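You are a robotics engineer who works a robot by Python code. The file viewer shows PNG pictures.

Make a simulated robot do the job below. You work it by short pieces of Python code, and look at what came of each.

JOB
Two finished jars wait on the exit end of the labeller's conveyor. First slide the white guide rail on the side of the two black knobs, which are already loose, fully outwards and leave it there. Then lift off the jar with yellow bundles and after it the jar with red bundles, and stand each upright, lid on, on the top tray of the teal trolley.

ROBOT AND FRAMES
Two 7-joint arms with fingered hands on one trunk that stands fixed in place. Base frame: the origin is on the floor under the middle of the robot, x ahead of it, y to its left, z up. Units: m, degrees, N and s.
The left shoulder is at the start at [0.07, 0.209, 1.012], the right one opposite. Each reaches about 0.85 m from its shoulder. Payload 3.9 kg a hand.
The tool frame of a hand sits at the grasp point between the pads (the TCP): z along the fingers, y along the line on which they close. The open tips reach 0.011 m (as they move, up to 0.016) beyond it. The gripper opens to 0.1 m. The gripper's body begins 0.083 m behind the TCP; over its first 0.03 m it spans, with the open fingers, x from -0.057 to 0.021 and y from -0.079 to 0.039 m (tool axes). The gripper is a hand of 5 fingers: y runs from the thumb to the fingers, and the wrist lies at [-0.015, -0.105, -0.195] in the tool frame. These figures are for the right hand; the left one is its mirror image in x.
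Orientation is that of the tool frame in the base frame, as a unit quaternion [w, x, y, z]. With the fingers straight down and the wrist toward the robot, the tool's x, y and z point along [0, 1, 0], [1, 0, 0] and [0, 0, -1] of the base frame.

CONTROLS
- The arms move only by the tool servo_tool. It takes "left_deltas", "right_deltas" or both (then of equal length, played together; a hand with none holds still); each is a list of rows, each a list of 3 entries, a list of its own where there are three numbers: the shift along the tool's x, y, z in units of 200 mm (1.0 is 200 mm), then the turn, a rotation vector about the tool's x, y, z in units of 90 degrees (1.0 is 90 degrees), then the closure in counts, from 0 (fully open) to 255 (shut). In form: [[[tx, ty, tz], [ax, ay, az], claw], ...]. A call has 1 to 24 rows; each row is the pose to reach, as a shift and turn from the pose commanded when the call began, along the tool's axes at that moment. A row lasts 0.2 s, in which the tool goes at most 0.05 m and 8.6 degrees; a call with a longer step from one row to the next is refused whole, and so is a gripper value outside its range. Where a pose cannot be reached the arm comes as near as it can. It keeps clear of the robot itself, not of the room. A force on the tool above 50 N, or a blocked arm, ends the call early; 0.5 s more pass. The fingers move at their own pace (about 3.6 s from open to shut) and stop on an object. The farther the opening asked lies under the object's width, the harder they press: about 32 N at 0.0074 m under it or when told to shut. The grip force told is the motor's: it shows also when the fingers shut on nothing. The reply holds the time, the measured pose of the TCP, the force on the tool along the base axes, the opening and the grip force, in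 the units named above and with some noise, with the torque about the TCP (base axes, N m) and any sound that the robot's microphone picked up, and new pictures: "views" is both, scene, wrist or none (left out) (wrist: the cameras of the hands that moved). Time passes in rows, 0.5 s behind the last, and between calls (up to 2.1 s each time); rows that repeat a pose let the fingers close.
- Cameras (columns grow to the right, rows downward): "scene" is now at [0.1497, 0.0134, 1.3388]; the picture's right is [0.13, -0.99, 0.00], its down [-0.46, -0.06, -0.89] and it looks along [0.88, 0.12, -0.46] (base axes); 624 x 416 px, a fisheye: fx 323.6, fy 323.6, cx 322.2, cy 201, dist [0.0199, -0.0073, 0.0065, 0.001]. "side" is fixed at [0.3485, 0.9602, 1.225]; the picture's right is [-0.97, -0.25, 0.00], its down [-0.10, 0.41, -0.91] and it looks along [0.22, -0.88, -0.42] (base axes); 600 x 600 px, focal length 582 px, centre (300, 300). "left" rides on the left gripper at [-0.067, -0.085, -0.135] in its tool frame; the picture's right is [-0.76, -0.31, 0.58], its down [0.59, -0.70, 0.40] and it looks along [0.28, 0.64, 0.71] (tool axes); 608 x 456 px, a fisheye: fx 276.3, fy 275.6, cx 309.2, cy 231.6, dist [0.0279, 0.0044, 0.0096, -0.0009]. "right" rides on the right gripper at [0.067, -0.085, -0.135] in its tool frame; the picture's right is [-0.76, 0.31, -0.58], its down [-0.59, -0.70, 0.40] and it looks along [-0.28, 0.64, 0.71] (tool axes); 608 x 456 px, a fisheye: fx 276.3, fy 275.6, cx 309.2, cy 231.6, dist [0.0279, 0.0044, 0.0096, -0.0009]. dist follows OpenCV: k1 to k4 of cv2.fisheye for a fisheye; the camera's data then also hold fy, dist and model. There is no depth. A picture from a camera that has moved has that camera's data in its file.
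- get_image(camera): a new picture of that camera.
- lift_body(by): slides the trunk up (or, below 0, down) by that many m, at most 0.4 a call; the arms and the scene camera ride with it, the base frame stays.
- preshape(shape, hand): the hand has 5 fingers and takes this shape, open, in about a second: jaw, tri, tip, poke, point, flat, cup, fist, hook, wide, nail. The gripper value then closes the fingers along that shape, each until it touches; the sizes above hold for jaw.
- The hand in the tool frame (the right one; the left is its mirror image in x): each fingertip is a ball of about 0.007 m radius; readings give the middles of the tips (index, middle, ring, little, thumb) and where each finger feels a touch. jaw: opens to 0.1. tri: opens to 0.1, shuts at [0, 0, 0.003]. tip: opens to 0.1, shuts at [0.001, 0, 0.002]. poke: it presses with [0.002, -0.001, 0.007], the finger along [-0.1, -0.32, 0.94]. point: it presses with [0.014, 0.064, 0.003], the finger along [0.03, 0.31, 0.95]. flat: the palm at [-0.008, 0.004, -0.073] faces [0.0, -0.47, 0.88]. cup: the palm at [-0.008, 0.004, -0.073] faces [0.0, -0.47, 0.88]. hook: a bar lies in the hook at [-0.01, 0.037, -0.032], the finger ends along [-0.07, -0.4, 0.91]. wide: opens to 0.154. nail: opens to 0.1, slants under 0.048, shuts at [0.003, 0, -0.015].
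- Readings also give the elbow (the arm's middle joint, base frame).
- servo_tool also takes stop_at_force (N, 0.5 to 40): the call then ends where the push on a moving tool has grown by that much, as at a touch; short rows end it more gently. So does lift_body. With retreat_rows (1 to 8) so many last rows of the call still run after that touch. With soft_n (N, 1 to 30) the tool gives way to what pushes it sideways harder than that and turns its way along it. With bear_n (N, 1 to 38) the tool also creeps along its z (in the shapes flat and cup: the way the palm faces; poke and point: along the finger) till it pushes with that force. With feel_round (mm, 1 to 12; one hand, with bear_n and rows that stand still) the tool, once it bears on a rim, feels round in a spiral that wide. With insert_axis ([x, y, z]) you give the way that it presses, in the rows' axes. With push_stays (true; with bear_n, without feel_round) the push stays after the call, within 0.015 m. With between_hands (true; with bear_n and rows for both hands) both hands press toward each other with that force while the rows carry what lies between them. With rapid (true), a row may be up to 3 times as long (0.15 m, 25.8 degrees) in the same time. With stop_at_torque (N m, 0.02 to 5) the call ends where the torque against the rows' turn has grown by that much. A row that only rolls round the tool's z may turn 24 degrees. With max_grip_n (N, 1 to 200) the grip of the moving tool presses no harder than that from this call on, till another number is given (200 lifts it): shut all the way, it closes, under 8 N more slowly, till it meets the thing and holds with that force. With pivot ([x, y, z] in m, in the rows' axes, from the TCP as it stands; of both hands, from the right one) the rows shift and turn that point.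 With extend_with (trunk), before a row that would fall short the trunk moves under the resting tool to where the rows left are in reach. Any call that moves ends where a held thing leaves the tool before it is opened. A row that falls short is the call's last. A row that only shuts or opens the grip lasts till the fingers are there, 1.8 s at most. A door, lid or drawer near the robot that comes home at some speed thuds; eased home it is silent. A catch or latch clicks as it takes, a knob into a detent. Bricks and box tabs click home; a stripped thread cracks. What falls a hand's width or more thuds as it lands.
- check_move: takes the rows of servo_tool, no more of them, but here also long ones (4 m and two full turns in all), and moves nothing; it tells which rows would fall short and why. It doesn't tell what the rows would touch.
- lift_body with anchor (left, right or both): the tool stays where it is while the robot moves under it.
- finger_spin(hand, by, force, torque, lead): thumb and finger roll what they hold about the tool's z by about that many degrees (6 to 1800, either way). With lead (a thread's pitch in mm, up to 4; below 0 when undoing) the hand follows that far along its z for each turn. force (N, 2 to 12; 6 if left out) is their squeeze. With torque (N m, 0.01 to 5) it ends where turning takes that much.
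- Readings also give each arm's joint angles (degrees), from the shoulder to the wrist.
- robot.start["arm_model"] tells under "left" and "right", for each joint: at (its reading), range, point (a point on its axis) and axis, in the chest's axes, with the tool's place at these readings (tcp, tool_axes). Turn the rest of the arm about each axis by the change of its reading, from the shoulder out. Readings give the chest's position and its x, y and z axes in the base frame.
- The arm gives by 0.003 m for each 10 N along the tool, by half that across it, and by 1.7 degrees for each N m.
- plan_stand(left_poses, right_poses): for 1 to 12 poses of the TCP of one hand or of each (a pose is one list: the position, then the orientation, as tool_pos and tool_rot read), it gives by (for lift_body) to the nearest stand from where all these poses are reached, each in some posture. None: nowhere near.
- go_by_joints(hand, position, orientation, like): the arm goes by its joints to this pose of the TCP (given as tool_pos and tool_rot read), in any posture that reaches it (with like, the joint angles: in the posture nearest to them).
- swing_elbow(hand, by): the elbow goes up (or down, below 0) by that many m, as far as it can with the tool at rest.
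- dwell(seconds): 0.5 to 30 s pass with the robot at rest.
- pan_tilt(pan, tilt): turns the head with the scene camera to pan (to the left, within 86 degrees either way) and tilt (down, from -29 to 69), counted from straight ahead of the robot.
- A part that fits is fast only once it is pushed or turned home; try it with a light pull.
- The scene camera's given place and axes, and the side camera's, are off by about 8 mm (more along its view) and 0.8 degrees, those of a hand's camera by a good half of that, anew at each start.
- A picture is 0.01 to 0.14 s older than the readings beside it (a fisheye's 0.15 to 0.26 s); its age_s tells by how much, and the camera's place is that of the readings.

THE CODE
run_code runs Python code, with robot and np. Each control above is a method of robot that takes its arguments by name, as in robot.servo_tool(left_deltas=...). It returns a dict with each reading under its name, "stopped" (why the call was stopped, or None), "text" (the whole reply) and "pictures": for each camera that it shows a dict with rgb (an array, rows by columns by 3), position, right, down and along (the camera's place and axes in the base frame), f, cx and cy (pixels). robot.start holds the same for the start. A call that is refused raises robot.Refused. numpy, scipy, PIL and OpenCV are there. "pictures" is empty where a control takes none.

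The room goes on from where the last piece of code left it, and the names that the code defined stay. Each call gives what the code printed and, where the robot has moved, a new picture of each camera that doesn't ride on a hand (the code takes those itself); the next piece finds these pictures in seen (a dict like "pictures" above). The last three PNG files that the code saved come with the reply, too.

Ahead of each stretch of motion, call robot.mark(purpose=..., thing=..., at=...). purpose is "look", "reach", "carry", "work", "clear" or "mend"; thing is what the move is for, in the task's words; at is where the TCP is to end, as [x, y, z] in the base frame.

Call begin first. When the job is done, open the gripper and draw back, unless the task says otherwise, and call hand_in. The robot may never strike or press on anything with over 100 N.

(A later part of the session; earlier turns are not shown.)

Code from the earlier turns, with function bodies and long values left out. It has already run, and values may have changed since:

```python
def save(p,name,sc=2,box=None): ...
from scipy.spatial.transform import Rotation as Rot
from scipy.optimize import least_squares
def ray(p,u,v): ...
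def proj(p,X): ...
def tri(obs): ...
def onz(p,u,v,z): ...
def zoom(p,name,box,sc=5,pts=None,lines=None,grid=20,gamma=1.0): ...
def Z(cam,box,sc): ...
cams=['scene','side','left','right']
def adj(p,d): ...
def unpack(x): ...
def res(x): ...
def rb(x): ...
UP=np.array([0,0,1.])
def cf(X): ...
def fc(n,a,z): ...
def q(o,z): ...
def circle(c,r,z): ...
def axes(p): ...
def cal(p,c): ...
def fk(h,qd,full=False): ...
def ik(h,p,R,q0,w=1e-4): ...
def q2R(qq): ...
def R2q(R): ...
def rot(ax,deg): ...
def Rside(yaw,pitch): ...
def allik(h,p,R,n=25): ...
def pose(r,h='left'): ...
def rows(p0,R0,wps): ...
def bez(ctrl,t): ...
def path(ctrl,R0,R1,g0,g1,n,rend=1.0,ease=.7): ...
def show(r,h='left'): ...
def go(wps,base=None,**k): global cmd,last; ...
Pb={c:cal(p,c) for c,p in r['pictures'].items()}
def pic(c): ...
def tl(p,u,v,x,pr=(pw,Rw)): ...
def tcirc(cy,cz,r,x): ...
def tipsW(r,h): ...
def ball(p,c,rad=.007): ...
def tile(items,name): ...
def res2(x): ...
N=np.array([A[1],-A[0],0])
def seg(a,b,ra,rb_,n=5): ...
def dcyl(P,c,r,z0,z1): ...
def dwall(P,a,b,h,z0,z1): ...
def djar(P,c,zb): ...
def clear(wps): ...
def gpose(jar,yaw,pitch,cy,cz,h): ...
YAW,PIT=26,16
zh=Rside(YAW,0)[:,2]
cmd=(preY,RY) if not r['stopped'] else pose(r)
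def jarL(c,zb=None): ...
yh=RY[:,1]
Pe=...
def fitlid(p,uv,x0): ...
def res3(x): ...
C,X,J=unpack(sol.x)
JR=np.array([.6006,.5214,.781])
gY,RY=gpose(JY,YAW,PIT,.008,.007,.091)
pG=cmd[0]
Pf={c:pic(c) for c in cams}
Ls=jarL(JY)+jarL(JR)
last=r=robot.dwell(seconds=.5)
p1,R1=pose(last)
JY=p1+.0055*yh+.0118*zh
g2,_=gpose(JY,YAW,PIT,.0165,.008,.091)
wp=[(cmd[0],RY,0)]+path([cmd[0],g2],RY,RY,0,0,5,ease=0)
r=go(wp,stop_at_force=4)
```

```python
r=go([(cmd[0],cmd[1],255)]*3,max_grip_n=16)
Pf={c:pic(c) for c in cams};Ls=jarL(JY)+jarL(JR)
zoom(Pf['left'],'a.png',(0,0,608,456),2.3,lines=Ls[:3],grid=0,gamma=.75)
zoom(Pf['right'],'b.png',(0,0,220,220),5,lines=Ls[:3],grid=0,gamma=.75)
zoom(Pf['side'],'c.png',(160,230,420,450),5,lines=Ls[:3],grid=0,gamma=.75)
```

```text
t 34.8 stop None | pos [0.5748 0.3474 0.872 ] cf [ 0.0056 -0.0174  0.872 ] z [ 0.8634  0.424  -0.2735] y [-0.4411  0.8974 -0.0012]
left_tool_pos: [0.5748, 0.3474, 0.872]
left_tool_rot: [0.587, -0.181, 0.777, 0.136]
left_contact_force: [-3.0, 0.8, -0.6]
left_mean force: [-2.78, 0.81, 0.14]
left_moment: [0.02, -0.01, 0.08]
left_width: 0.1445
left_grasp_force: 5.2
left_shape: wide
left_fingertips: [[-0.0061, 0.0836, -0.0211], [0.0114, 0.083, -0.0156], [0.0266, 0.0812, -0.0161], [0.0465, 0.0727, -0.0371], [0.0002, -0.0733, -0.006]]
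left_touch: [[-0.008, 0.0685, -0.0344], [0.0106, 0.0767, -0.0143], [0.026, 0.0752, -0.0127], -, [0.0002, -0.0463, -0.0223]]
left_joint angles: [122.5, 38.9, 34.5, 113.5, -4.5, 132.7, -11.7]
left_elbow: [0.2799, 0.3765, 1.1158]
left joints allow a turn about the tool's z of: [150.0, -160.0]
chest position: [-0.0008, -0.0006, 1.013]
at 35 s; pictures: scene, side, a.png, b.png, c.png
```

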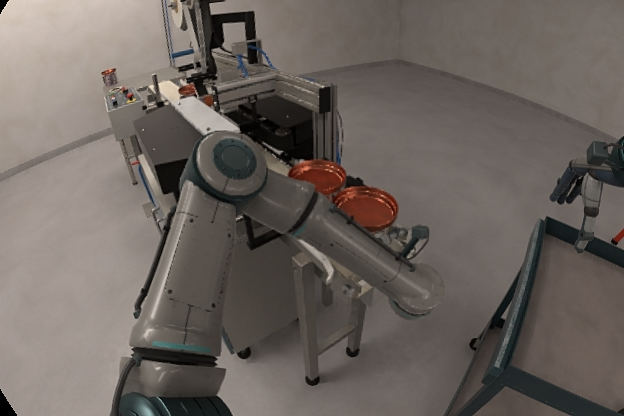

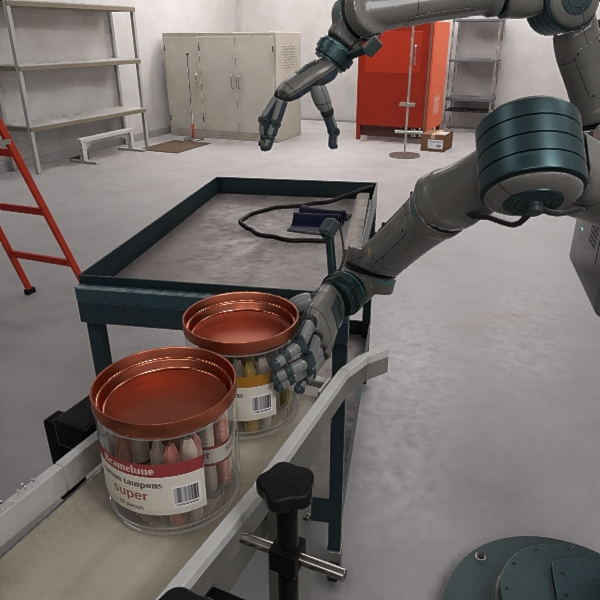

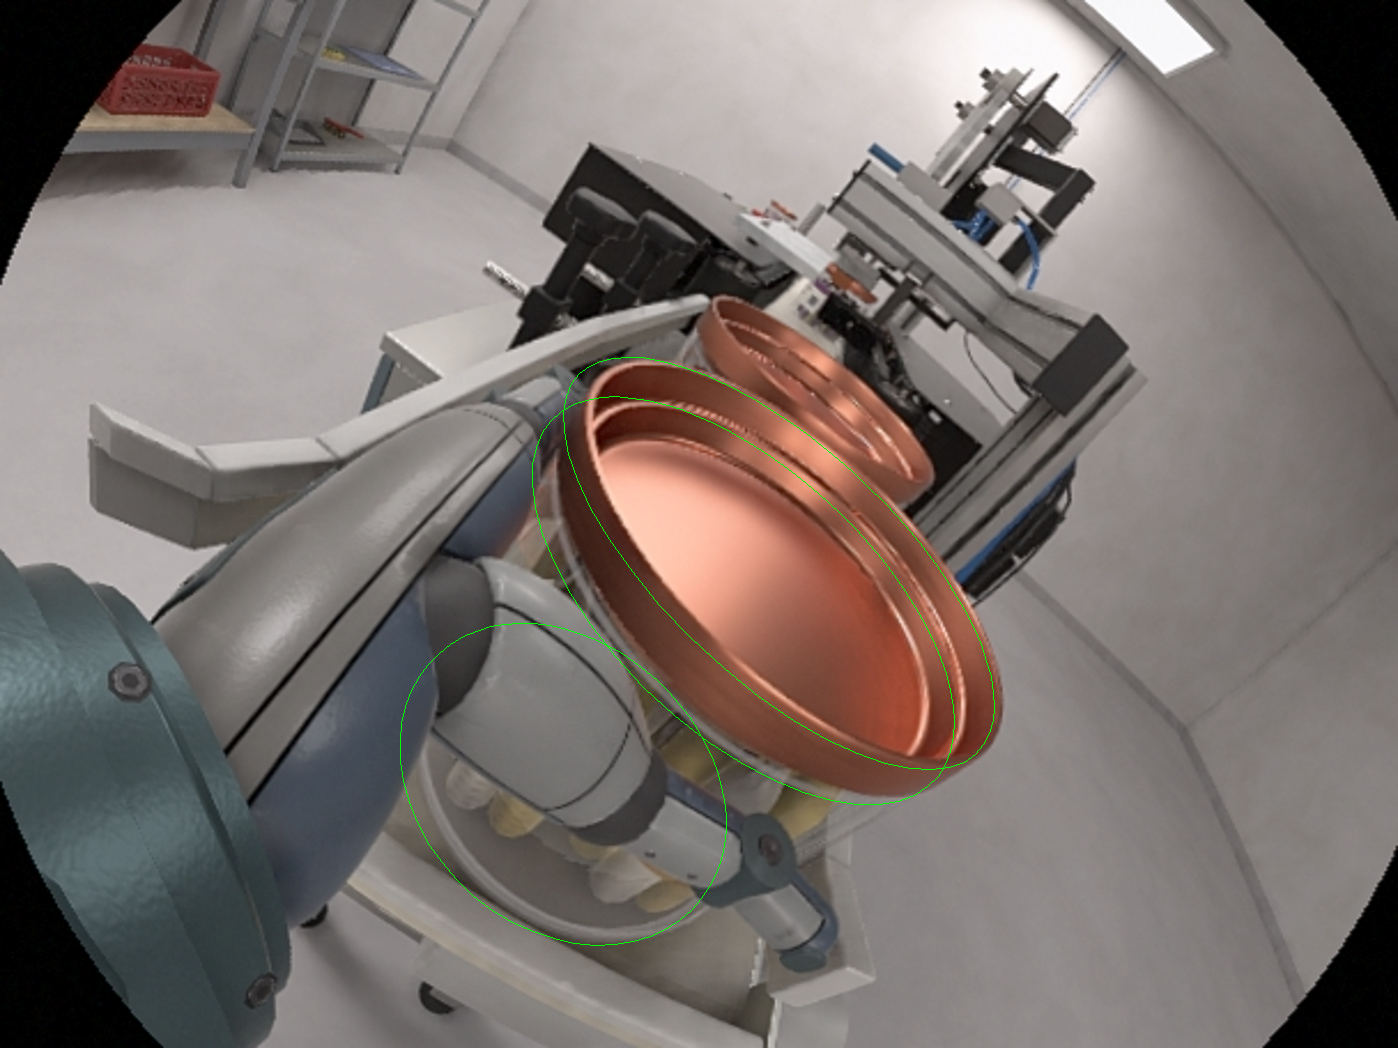

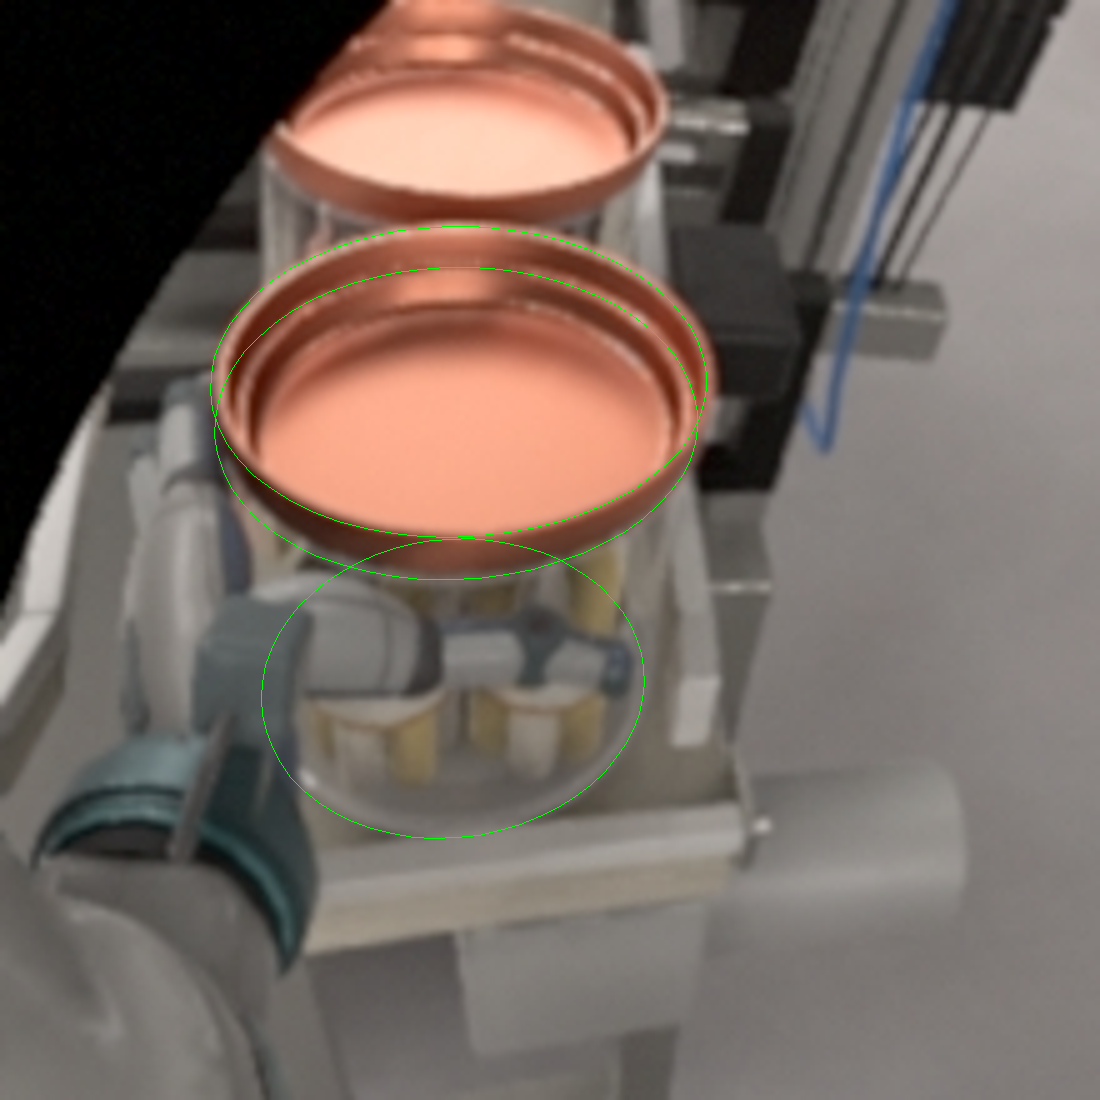

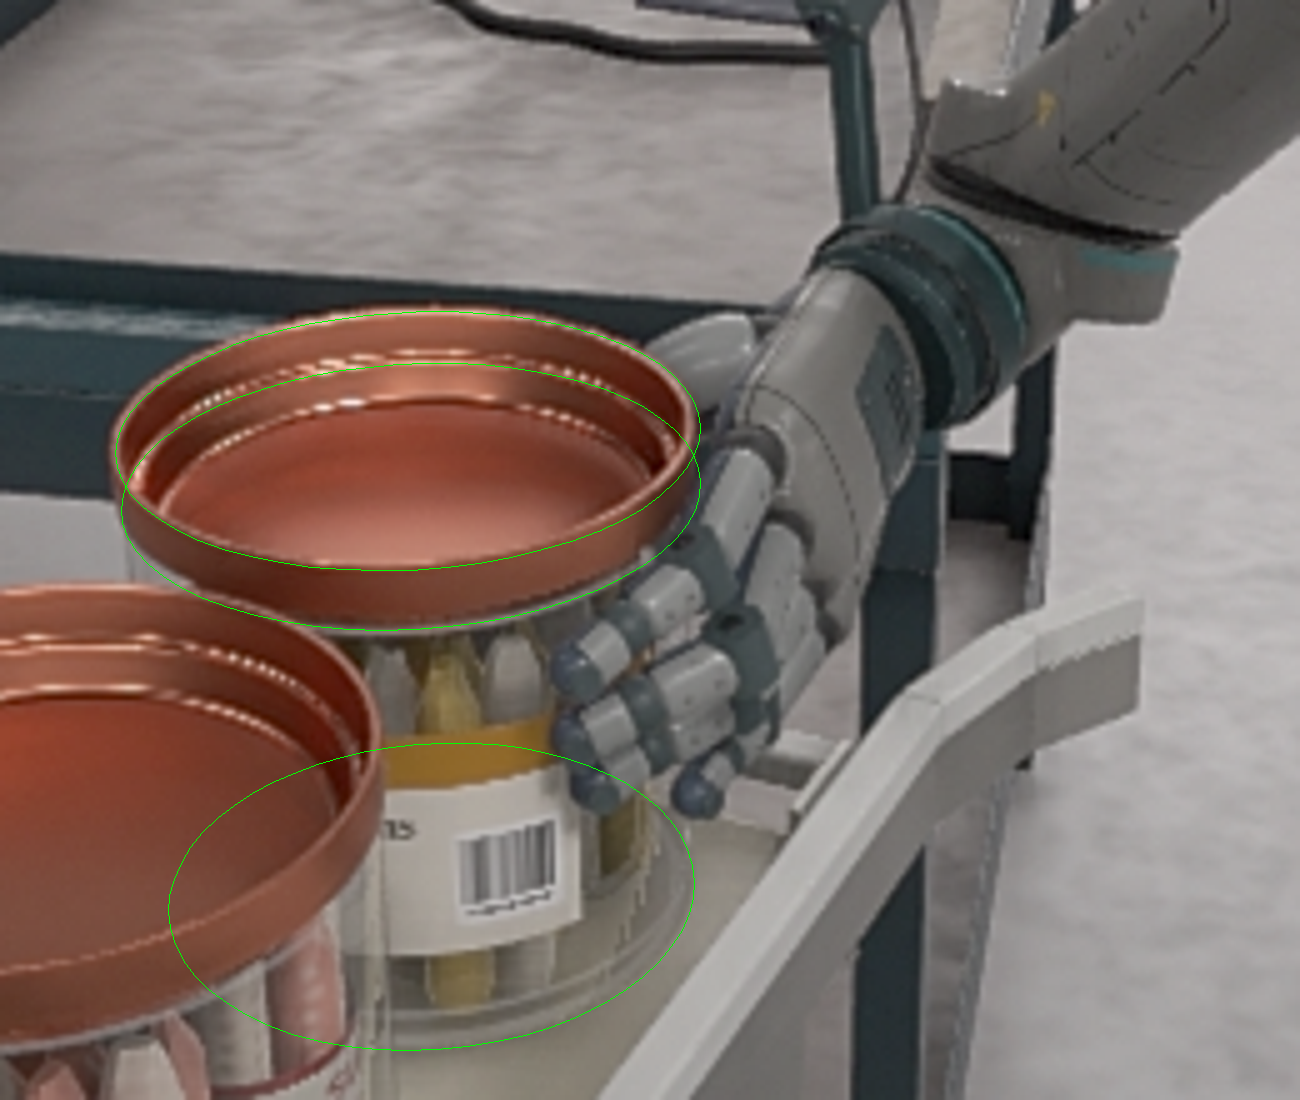

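```python
pG=cmd[0].copy()
robot.mark(purpose="carry",thing="jar with yellow bundles",at=[.755,-.165,.806])
wp=path([pG,pG+[0,0,.012]-.004*N],RY,RY,255,255,4,ease=.5);wp+=[wp[-1]]*3
r=go(wp)
Pg={c:pic(c) for c in cams};Ls=jarL(JY+[0,0,.012]-.004*N)
zoom(Pg['left'],'a.png',(0,0,608,456),2.3,lines=Ls[:3],grid=0,gamma=.75)
zoom(Pg['right'],'b.png',(0,0,220,220),5,lines=Ls[:3],grid=0,gamma=.75)
zoom(Pg['side'],'c.png',(160,230,420,450),5,lines=Ls[:3],grid=0,gamma=.75)
```

```text
t 36.4 stop None | pos [0.5725 0.3486 0.884 ] cf [ 0.0031 -0.0166  0.884 ] z [ 0.8651  0.4214 -0.2721] y [-0.4384  0.8988 -0.0019]
left_tool_pos: [0.5725, 0.3486, 0.884]
left_tool_rot: [0.588, -0.18, 0.777, 0.135]
left_contact_force: [-2.2, -0.4, -0.8]
left_mean force: [-1.43, -0.48, -0.76]
left_moment: [0.02, -0.02, 0.01]
left_width: 0.1445
left_grasp_force: 5.4
left_shape: wide
left_fingertips: [[-0.0056, 0.0821, -0.0194], [0.0108, 0.0824, -0.0154], [0.0278, 0.0792, -0.0137], [0.0465, 0.0727, -0.0371], [0.0004, -0.0704, -0.0039]]
left_touch: [[-0.0089, 0.0694, -0.0296], -, [0.0268, 0.0726, -0.0128], -, [0.0006, -0.0459, -0.0173]]
left_joint angles: [124.9, 39.6, 34.0, 114.9, -4.1, 132.9, -12.8]
left_elbow: [0.2725, 0.3805, 1.1239]
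left joints allow a turn about the tool's z of: [150.0, -170.0]
chest position: [-0.0004, -0.0007, 1.013]
at 36 s; pictures: scene, side, a.png, b.png, c.png
```

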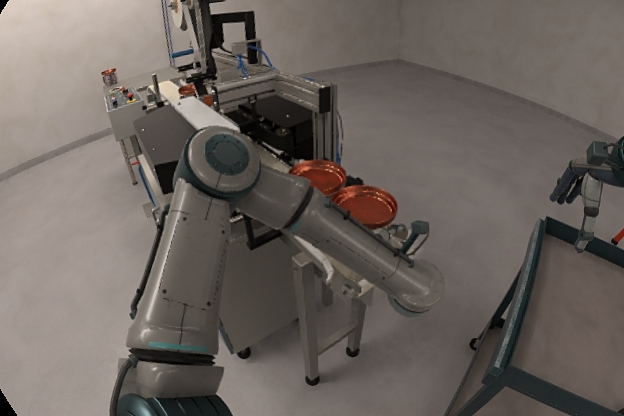

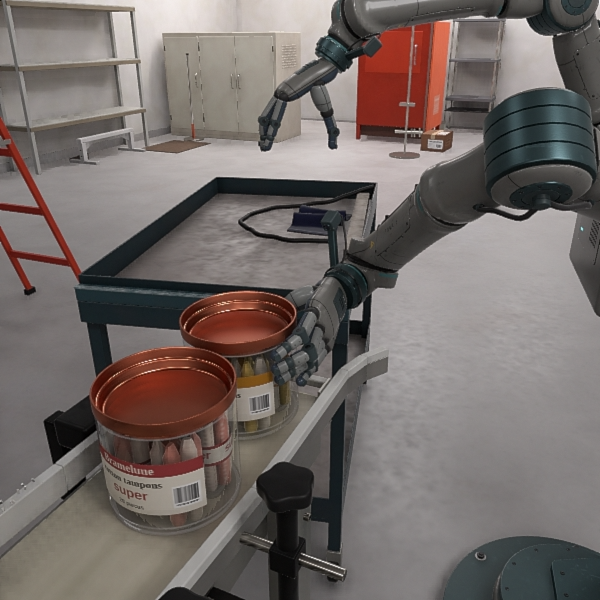

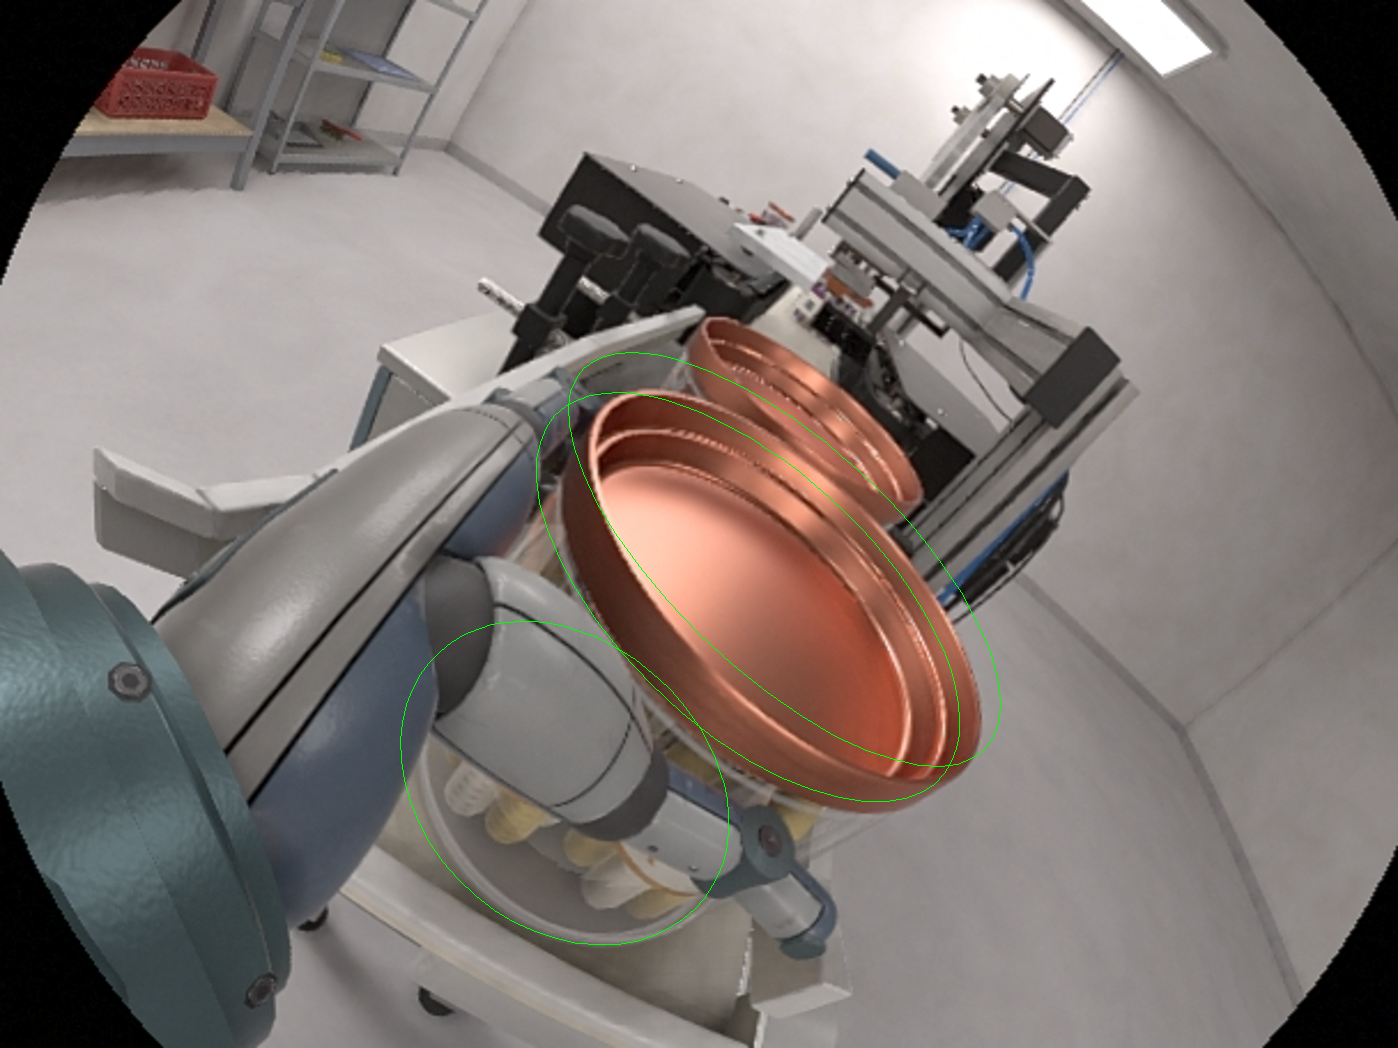

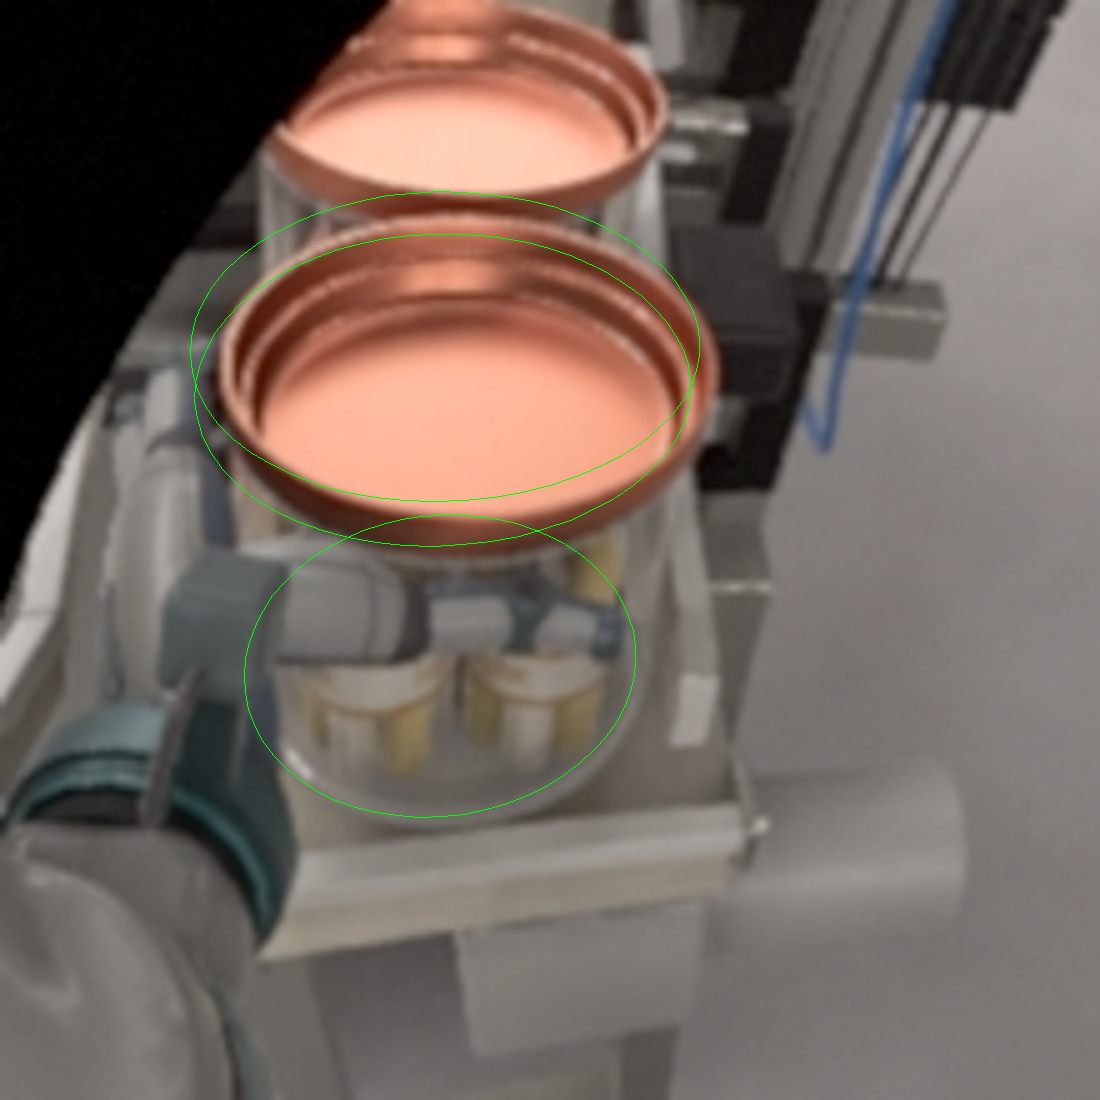

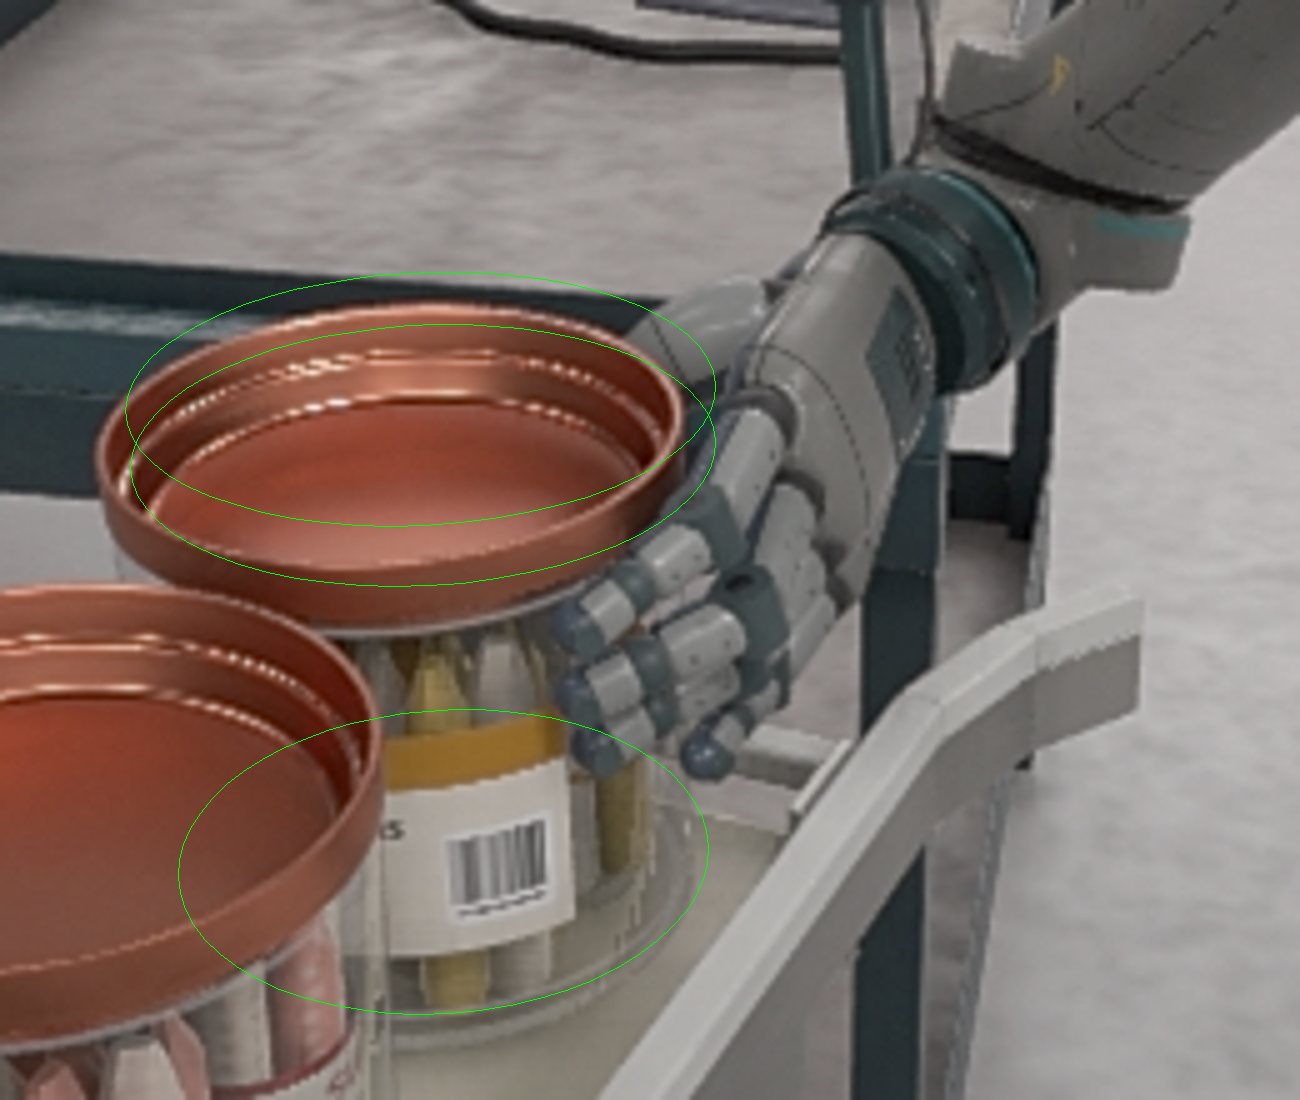

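```python
zoom(Pe['left'],'a.png',(245,155,455,365),6,gamma=.8)
Pb_l=cal({**Pb['left'],**{k:v for k,v in Pb['left'].items()}},'left') if False else Pb['left']
zoom(Pb['left'],'b.png',(245,0,480,170),6,gamma=.8)
zoom(C['side'],'c.png',(80,335,245,450),9,gamma=.8)
```

```text
at 36 s; pictures: a.png, b.png, c.png
```

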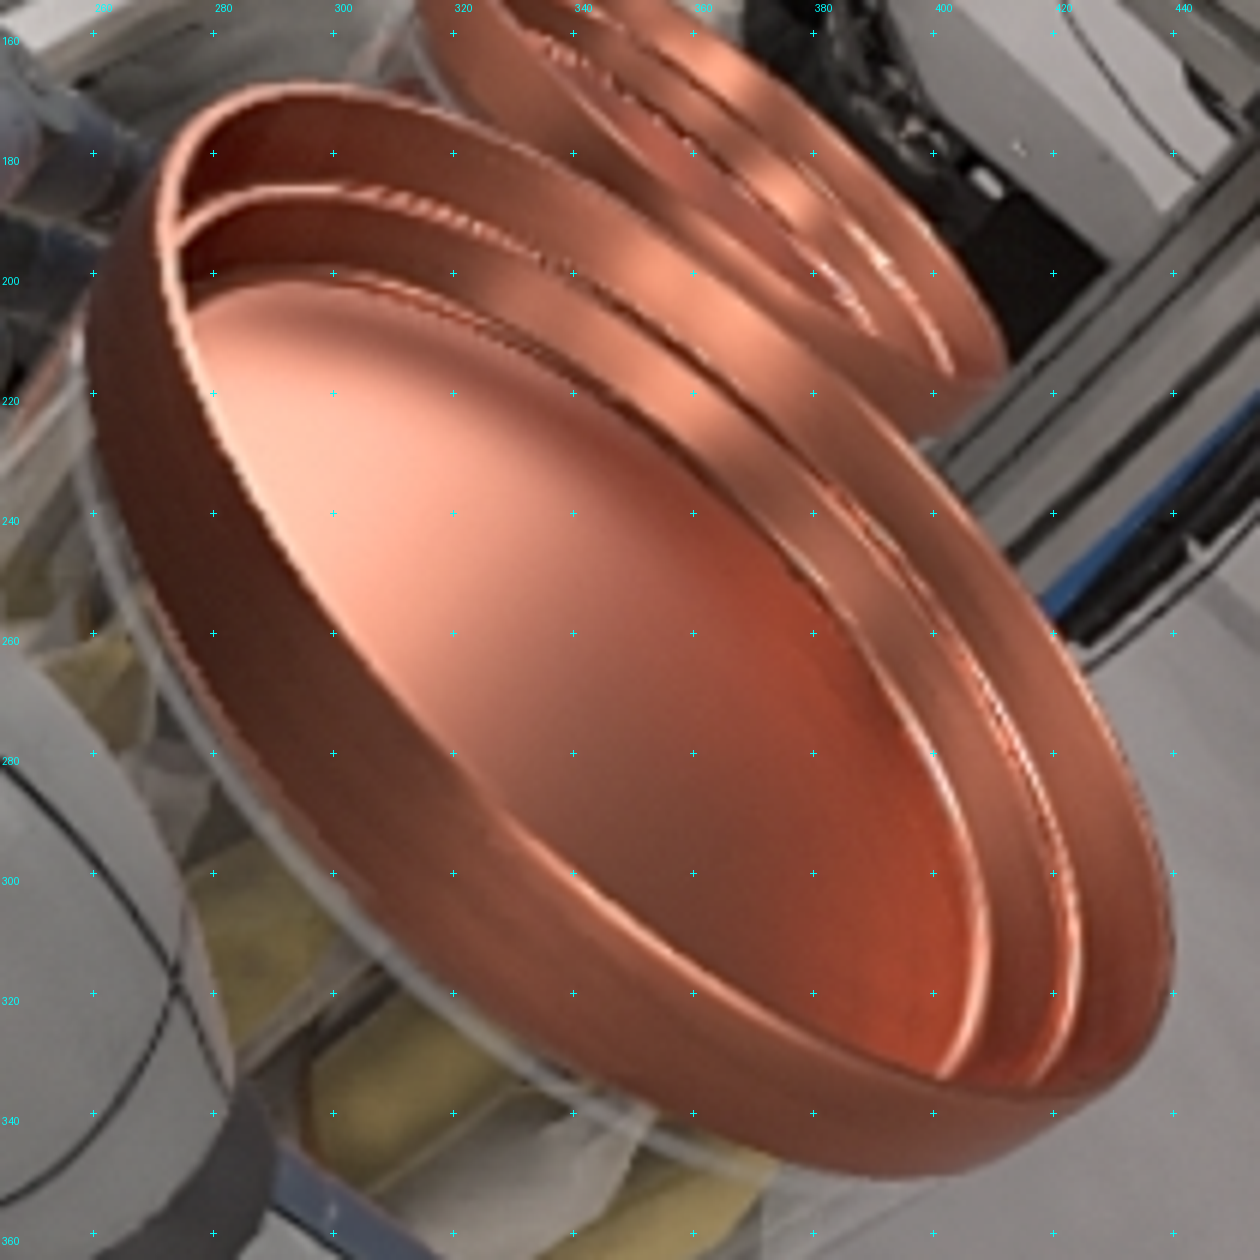

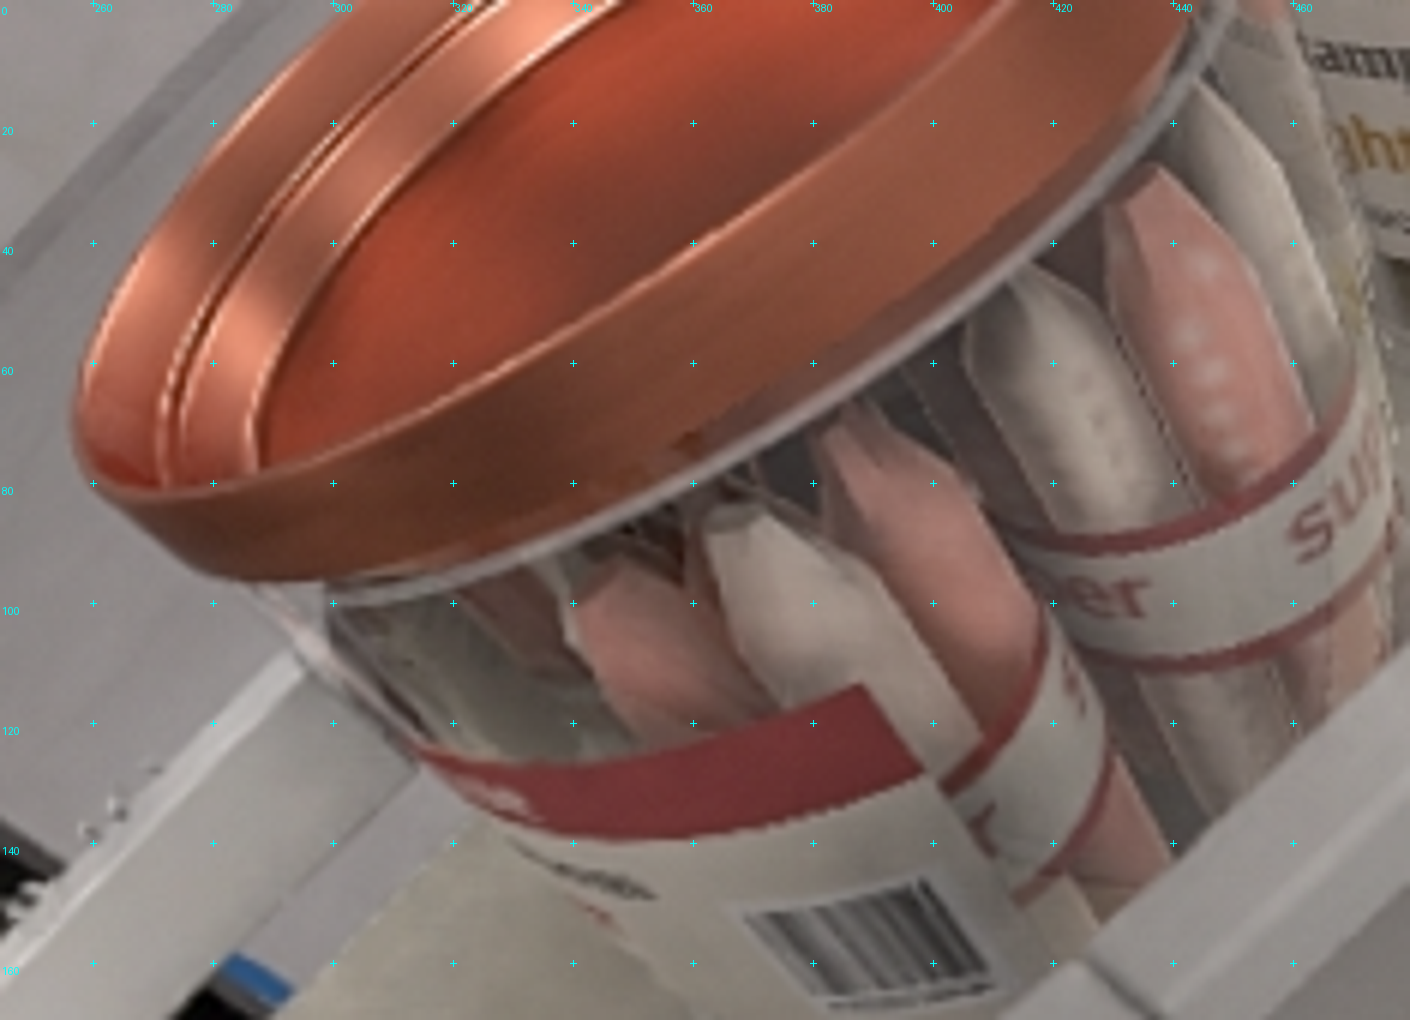

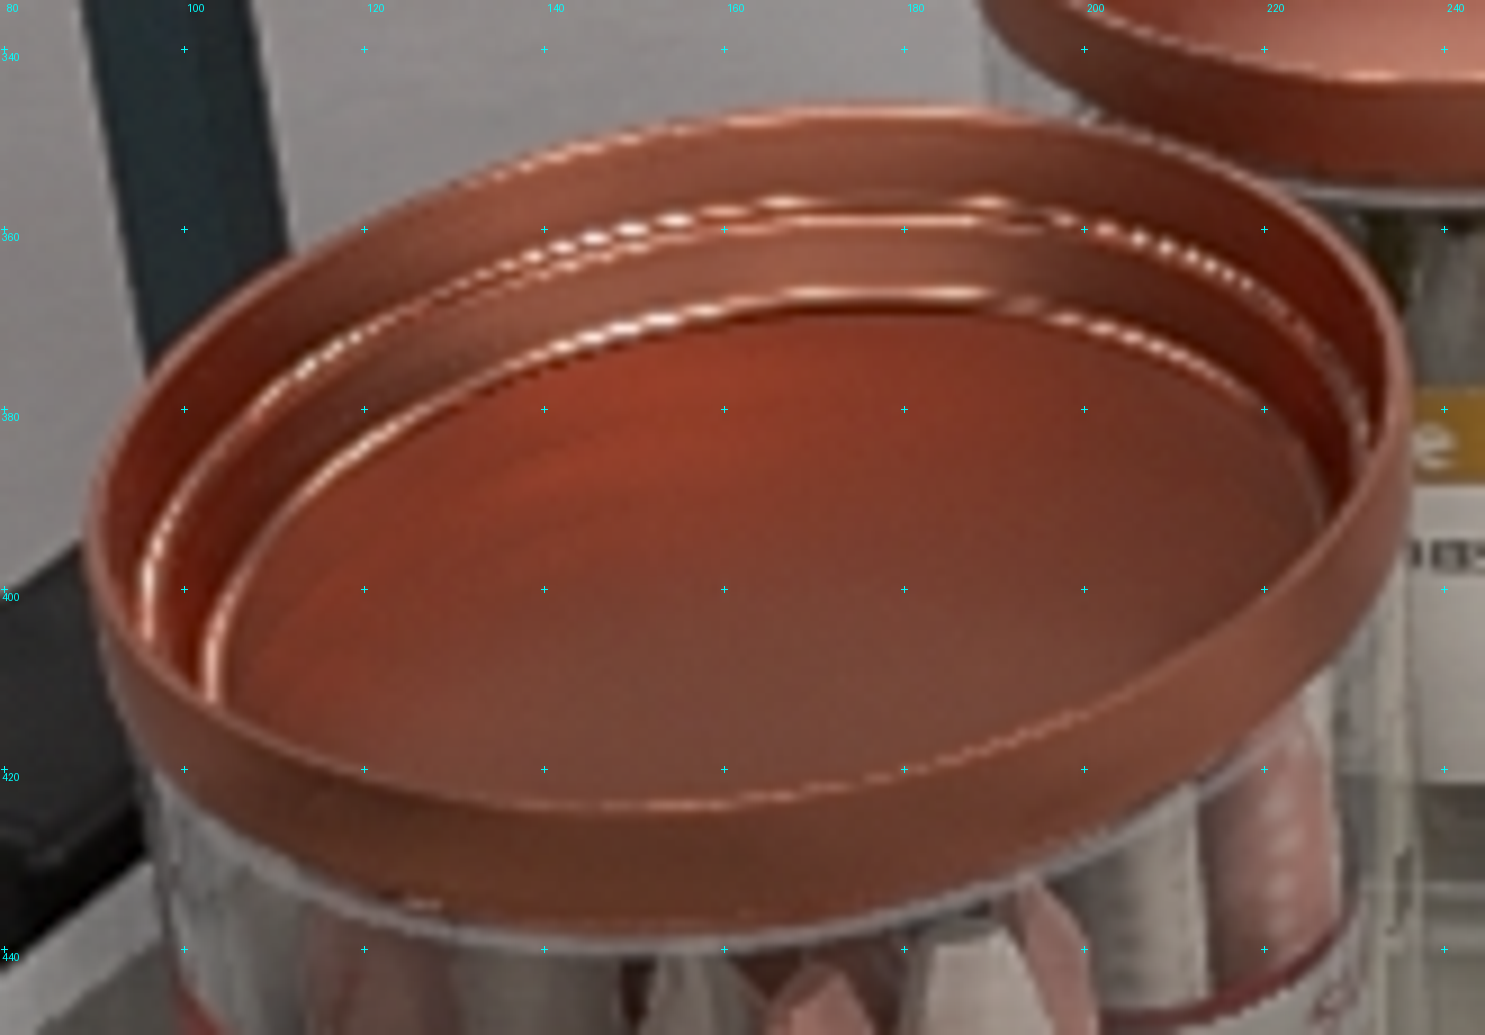

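```python
Ze=Z('l',(245,155),6);Zc=Z('s',(80,335),9)
def ring(obs,x0):
    def f(x): return [np.hypot(*(onz(p,u,v,x[0])[:2]-c))-x[1] for p,c,uv in obs for u,v in uv]
    s_=least_squares(f,x0);return s_.x,np.std(s_.fun)
cY=np.array([.5724,.3661]);cR=J[2:4]
E=lambda L:(Pe['left'],cY,[Ze(*x)[1:] for x in L]);D=lambda L:(C['side'],cR,[Zc(*x)[1:] for x in L])
print('step',ring([E([(190,228),(290,190),(450,213),(700,362),(960,655),(1065,880),(1060,1035)]),D([(147,600),(200,480),(400,320),(650,232),(880,210),(1150,245),(1330,365)])],[.9,.066]))
print('floor',ring([E([(200,308),(300,278),(450,310),(650,430),(800,570),(940,775),(983,930),(960,1050)]),D([(213,680),(280,520),(450,395),(650,328),(880,305),(1130,342),(1300,465)])],[.89,.062]))
print('skirt',ring([E([(85,340),(110,520),(200,695),(400,925),(600,1080),(800,1165),(950,1172)]),D([(200,810),(400,898),(650,935),(900,908),(1150,805)])],[.9,.07]))
def Rpin(yaw,tilt):
    yh_=np.array([np.cos(np.radians(yaw)),np.sin(np.radians(yaw)),0]);t=np.radians(tilt)
    z=-UP*np.cos(t)+yh_*np.sin(t);y=yh_*np.cos(t)+UP*np.sin(t);return np.c_[np.cross(y,z),y,z]
def hd(yaw): return np.array([np.cos(np.radians(yaw)),np.sin(np.radians(yaw)),0])
qR=np.array(last['right_joint angles'])
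for yaw in (35,50,60):
    x,e=ik('right',JY-.065*hd(yaw)+[0,0,.113],Rpin(yaw,22),qR);print('R',yaw,np.round(x),round(e,4),fk('right',x,True)[2][3])
x,e=ik('right',np.array([.74,-.33,.825])-.065*hd(0),Rpin(0,22),qR);print('R tray',np.round(x),round(e,4),fk('right',x,True)[2][3])
for nm,p,R in [('red',JR-.065*hd(35)+[0,0,.113],Rpin(35,22)),('tray',np.array([.68,-.15,.825])-.065*hd(-30),Rpin(-30,22))]:
    print(nm)
    for x in allik('left',p,R,20): print('  ',np.round(x),fk('left',x,True)[2][3])
```

```text
step (array([0.9036, 0.0645]), np.float64(0.0009336736974643251))
floor (array([0.8933, 0.0596]), np.float64(0.0012259011715523072))
skirt (array([0.8993, 0.0686]), np.float64(0.0006206412671633307))
R 35 [130. -23.  57.  74.  63.  37. -99.] 0.0004 [ 0.2751 -0.0728  1.1629]
R 50 [136. -23.  45.  76.  76.   7. -96.] 0.0016 [ 0.2629 -0.0764  1.1809]
R 60 [128. -17.  47.  72. -10.  -6. -19.] 0.0001 [ 0.2928 -0.1039  1.1624]
R tray [141.  30.  -0.  97. -20.  17. -18.] 0.0001 [ 0.249  -0.3507  1.1878]
red
   [ -25.   82. -147.  117. -121.  -81.   86.] [0.0808 0.4965 0.9771]
   [ -25.   82. -147.  117. -121.  -81.   86.] [0.0808 0.4965 0.9771]
   [ 137.   96.   49.  117. -120.  -79.   88.] [0.0788 0.498  0.9926]
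   [ 114.   95.   71.  117. -120.  -77.   89.] [0.0776 0.4986 1.0043]
   [139. -18. -47. 117. 147. -32. -98.] [0.2675 0.141  1.2106]
   [ 126.   95.   60.  117.   16.   78. -136.] [0.078  0.4984 0.9988]
   [ -55.   85. -120.  117.   16.   78. -136.] [0.0779 0.4984 0.9993]
   [ 116.   95.   69.  117.   16.   78. -135.] [0.0775 0.4985 1.0032]
   [ 110.   95.   75.  117.   16.   77. -135.] [0.0773 0.4986 1.0055]
   [ 103.   94.   82.  117.   17.   77. -134.] [0.0771 0.4986 1.0083]
   [  53.   96.  129.  117.   19.   74. -130.] [0.0758 0.4981 1.0294]
   [  33.   98.  147.  117.   21.   71. -126.] [0.0755 0.4965 1.0463]
   [  33.   98.  147.  117.   21.   71. -126.] [0.0755 0.4965 1.0463]
   [  33.   98.  147.  117.   21.   71. -126.] [0.0755 0.4965 1.0463]
   [  33.   98.  147.  117.   21.   71. -126.] [0.0755 0.4965 1.0463]
   [133. -23. -53. 117. -54.  37.  75.] [0.2824 0.1183 1.1846]
tray
   [ 36.  -6. 147.  93. -15.  79. 167.] [0.2574 0.1652 0.7953]
   [  85.   22.   89.   93.   21.   56. -132.] [0.3463 0.2893 0.9863]
   [ 103.   18.   68.   93.   28.   45. -112.] [0.3464 0.2742 1.0637]
   [ 106.   17.   64.   93.   29.   43. -108.] [0.3446 0.2682 1.0781]
   [118.  10.  51.  93.  30.  34. -89.] [0.3324 0.2362 1.1286]
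   [123.   6.  45.  93.  29.  30. -78.] [0.3236 0.2163 1.149 ]
   [138. -16.  24.  93.  -1.  19. -13.] [0.2732 0.116  1.1942]
at 36 s; pictures: none, as the robot has not moved
```

```python
TILT=25
def pinpose(jar,yaw,tilt=TILT,h=.121):
    R=Rpin(yaw,tilt);return np.array(jar)-.0655*hd(yaw)-.002*R[:,0]+[0,0,h],R
JY=np.array([.5775,.3655,.781])
pc=cmd[0]
for yaw in (25,40):
    gp,Rp=pinpose(JY,yaw)
    pre=gp+[0,0,.085]-.01*hd(yaw)
    b1=pc-[0,0,.006];b2=b1-.010*zh+.008*yh+[0,0,.012]
    wp=[(b1,RY,255),(b1,RY,0),(b2,RY,0),(b2-.004*zh+[0,0,.03],RY,0),(b2-.01*zh+[0,0,.065],RY,0)]
    wp+=path([wp[-1][0],wp[-1][0]+[0,0,.07],pre+[0,0,.04],pre],RY,Rp,0,0,15,ease=.3)
    print(yaw,np.degrees(Rot.from_matrix(RY.T@Rp).magnitude()),clear(wp[2:5]),clear(wp[5:]))
    ck=robot.check_move(left_deltas=rows(*cmd,wp+[(gp,Rp,0)]));print(ck['text'])
    x=np.array(last['left_joint angles'])
    for i,(p,R,g) in enumerate(wp+[(gp,Rp,0)]):
        x,e=ik('left',p,R,x);P=fk('left',x,True)[2]
        if i%4==0:print(np.round(x),round(e,3),P[3],P[5])
```

```text
25 100.50464953272052 {'Y': (0.0057, 'thumb', 0), 'near': (0.0141, 'little', 0), 'far': (0.0455, 'thumb', 0), 'belt': (0.0502, 'little', 0)} {'Y': (0.0356, 'ring', 0)}
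every row is in reach
left fingertips at the last pose, as now bent (base frame): [[0.581, 0.358, 0.955], [0.576, 0.375, 0.95], [0.567, 0.389, 0.948], [0.545, 0.399, 0.966], [0.459, 0.308, 0.876]]
[124.  39.  34. 115.  -4. 133. -12.] 0.0 [0.2761 0.3789 1.1215] [0.4457 0.1693 0.9173]
[139.  42.  33. 122.  -1. 136. -21.] 0.0 [0.2349 0.3908 1.1639] [0.4242 0.1677 0.9943]
[155.  49.  26. 130.   1. 122. -42.] 0.0 [0.1774 0.4192 1.1783] [0.3877 0.1936 1.0394]
[170.  67.  22. 137.   3. 108. -79.] 0.0 [0.1174 0.4706 1.1258] [0.3488 0.2276 1.0839]
[ 170.   84.   30.  137.   10.  102. -120.] 0.0 [0.1021 0.4942 1.0499] [0.3347 0.2568 1.112 ]
[ 162.   90.   23.  136.    7.   90. -129.] 0.0 [0.0981 0.4973 1.0117] [0.3515 0.2745 1.0343]
40 92.00776353371593 {'Y': (0.0057, 'thumb', 0), 'near': (0.0141, 'little', 0), 'far': (0.0455, 'thumb', 0), 'belt': (0.0502, 'little', 0)} {'Y': (0.0354, 'ring', 0)}
every row is in reach
left fingertips at the last pose, as now bent (base frame): [[0.583, 0.36, 0.955], [0.574, 0.374, 0.95], [0.561, 0.386, 0.948], [0.537, 0.389, 0.966], [0.478, 0.279, 0.876]]
[124.  39.  34. 115.  -4. 133. -12.] 0.0 [0.2761 0.3789 1.1215] [0.4457 0.1693 0.9173]
[139.  42.  33. 122.  -1. 136. -21.] 0.0 [0.2349 0.3908 1.1639] [0.4242 0.1677 0.9943]
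[153.  47.  29. 127.   5. 125. -43.] 0.0 [0.1876 0.4102 1.1823] [0.3991 0.1839 1.0466]
[165.  52.  26. 131.  14. 112. -70.] 0.0 [0.1445 0.4283 1.1846] [0.3741 0.1974 1.0932]
[170.  54.  25. 131.  26. 102. -95.] 0.0 [0.1269 0.4355 1.1821] [0.3675 0.207  1.1167]
[158.  55.  21. 131.  20.  94. -96.] 0.0 [0.1597 0.4383 1.163 ] [0.3828 0.2191 1.0343]
at 36 s; pictures: scene, side
```

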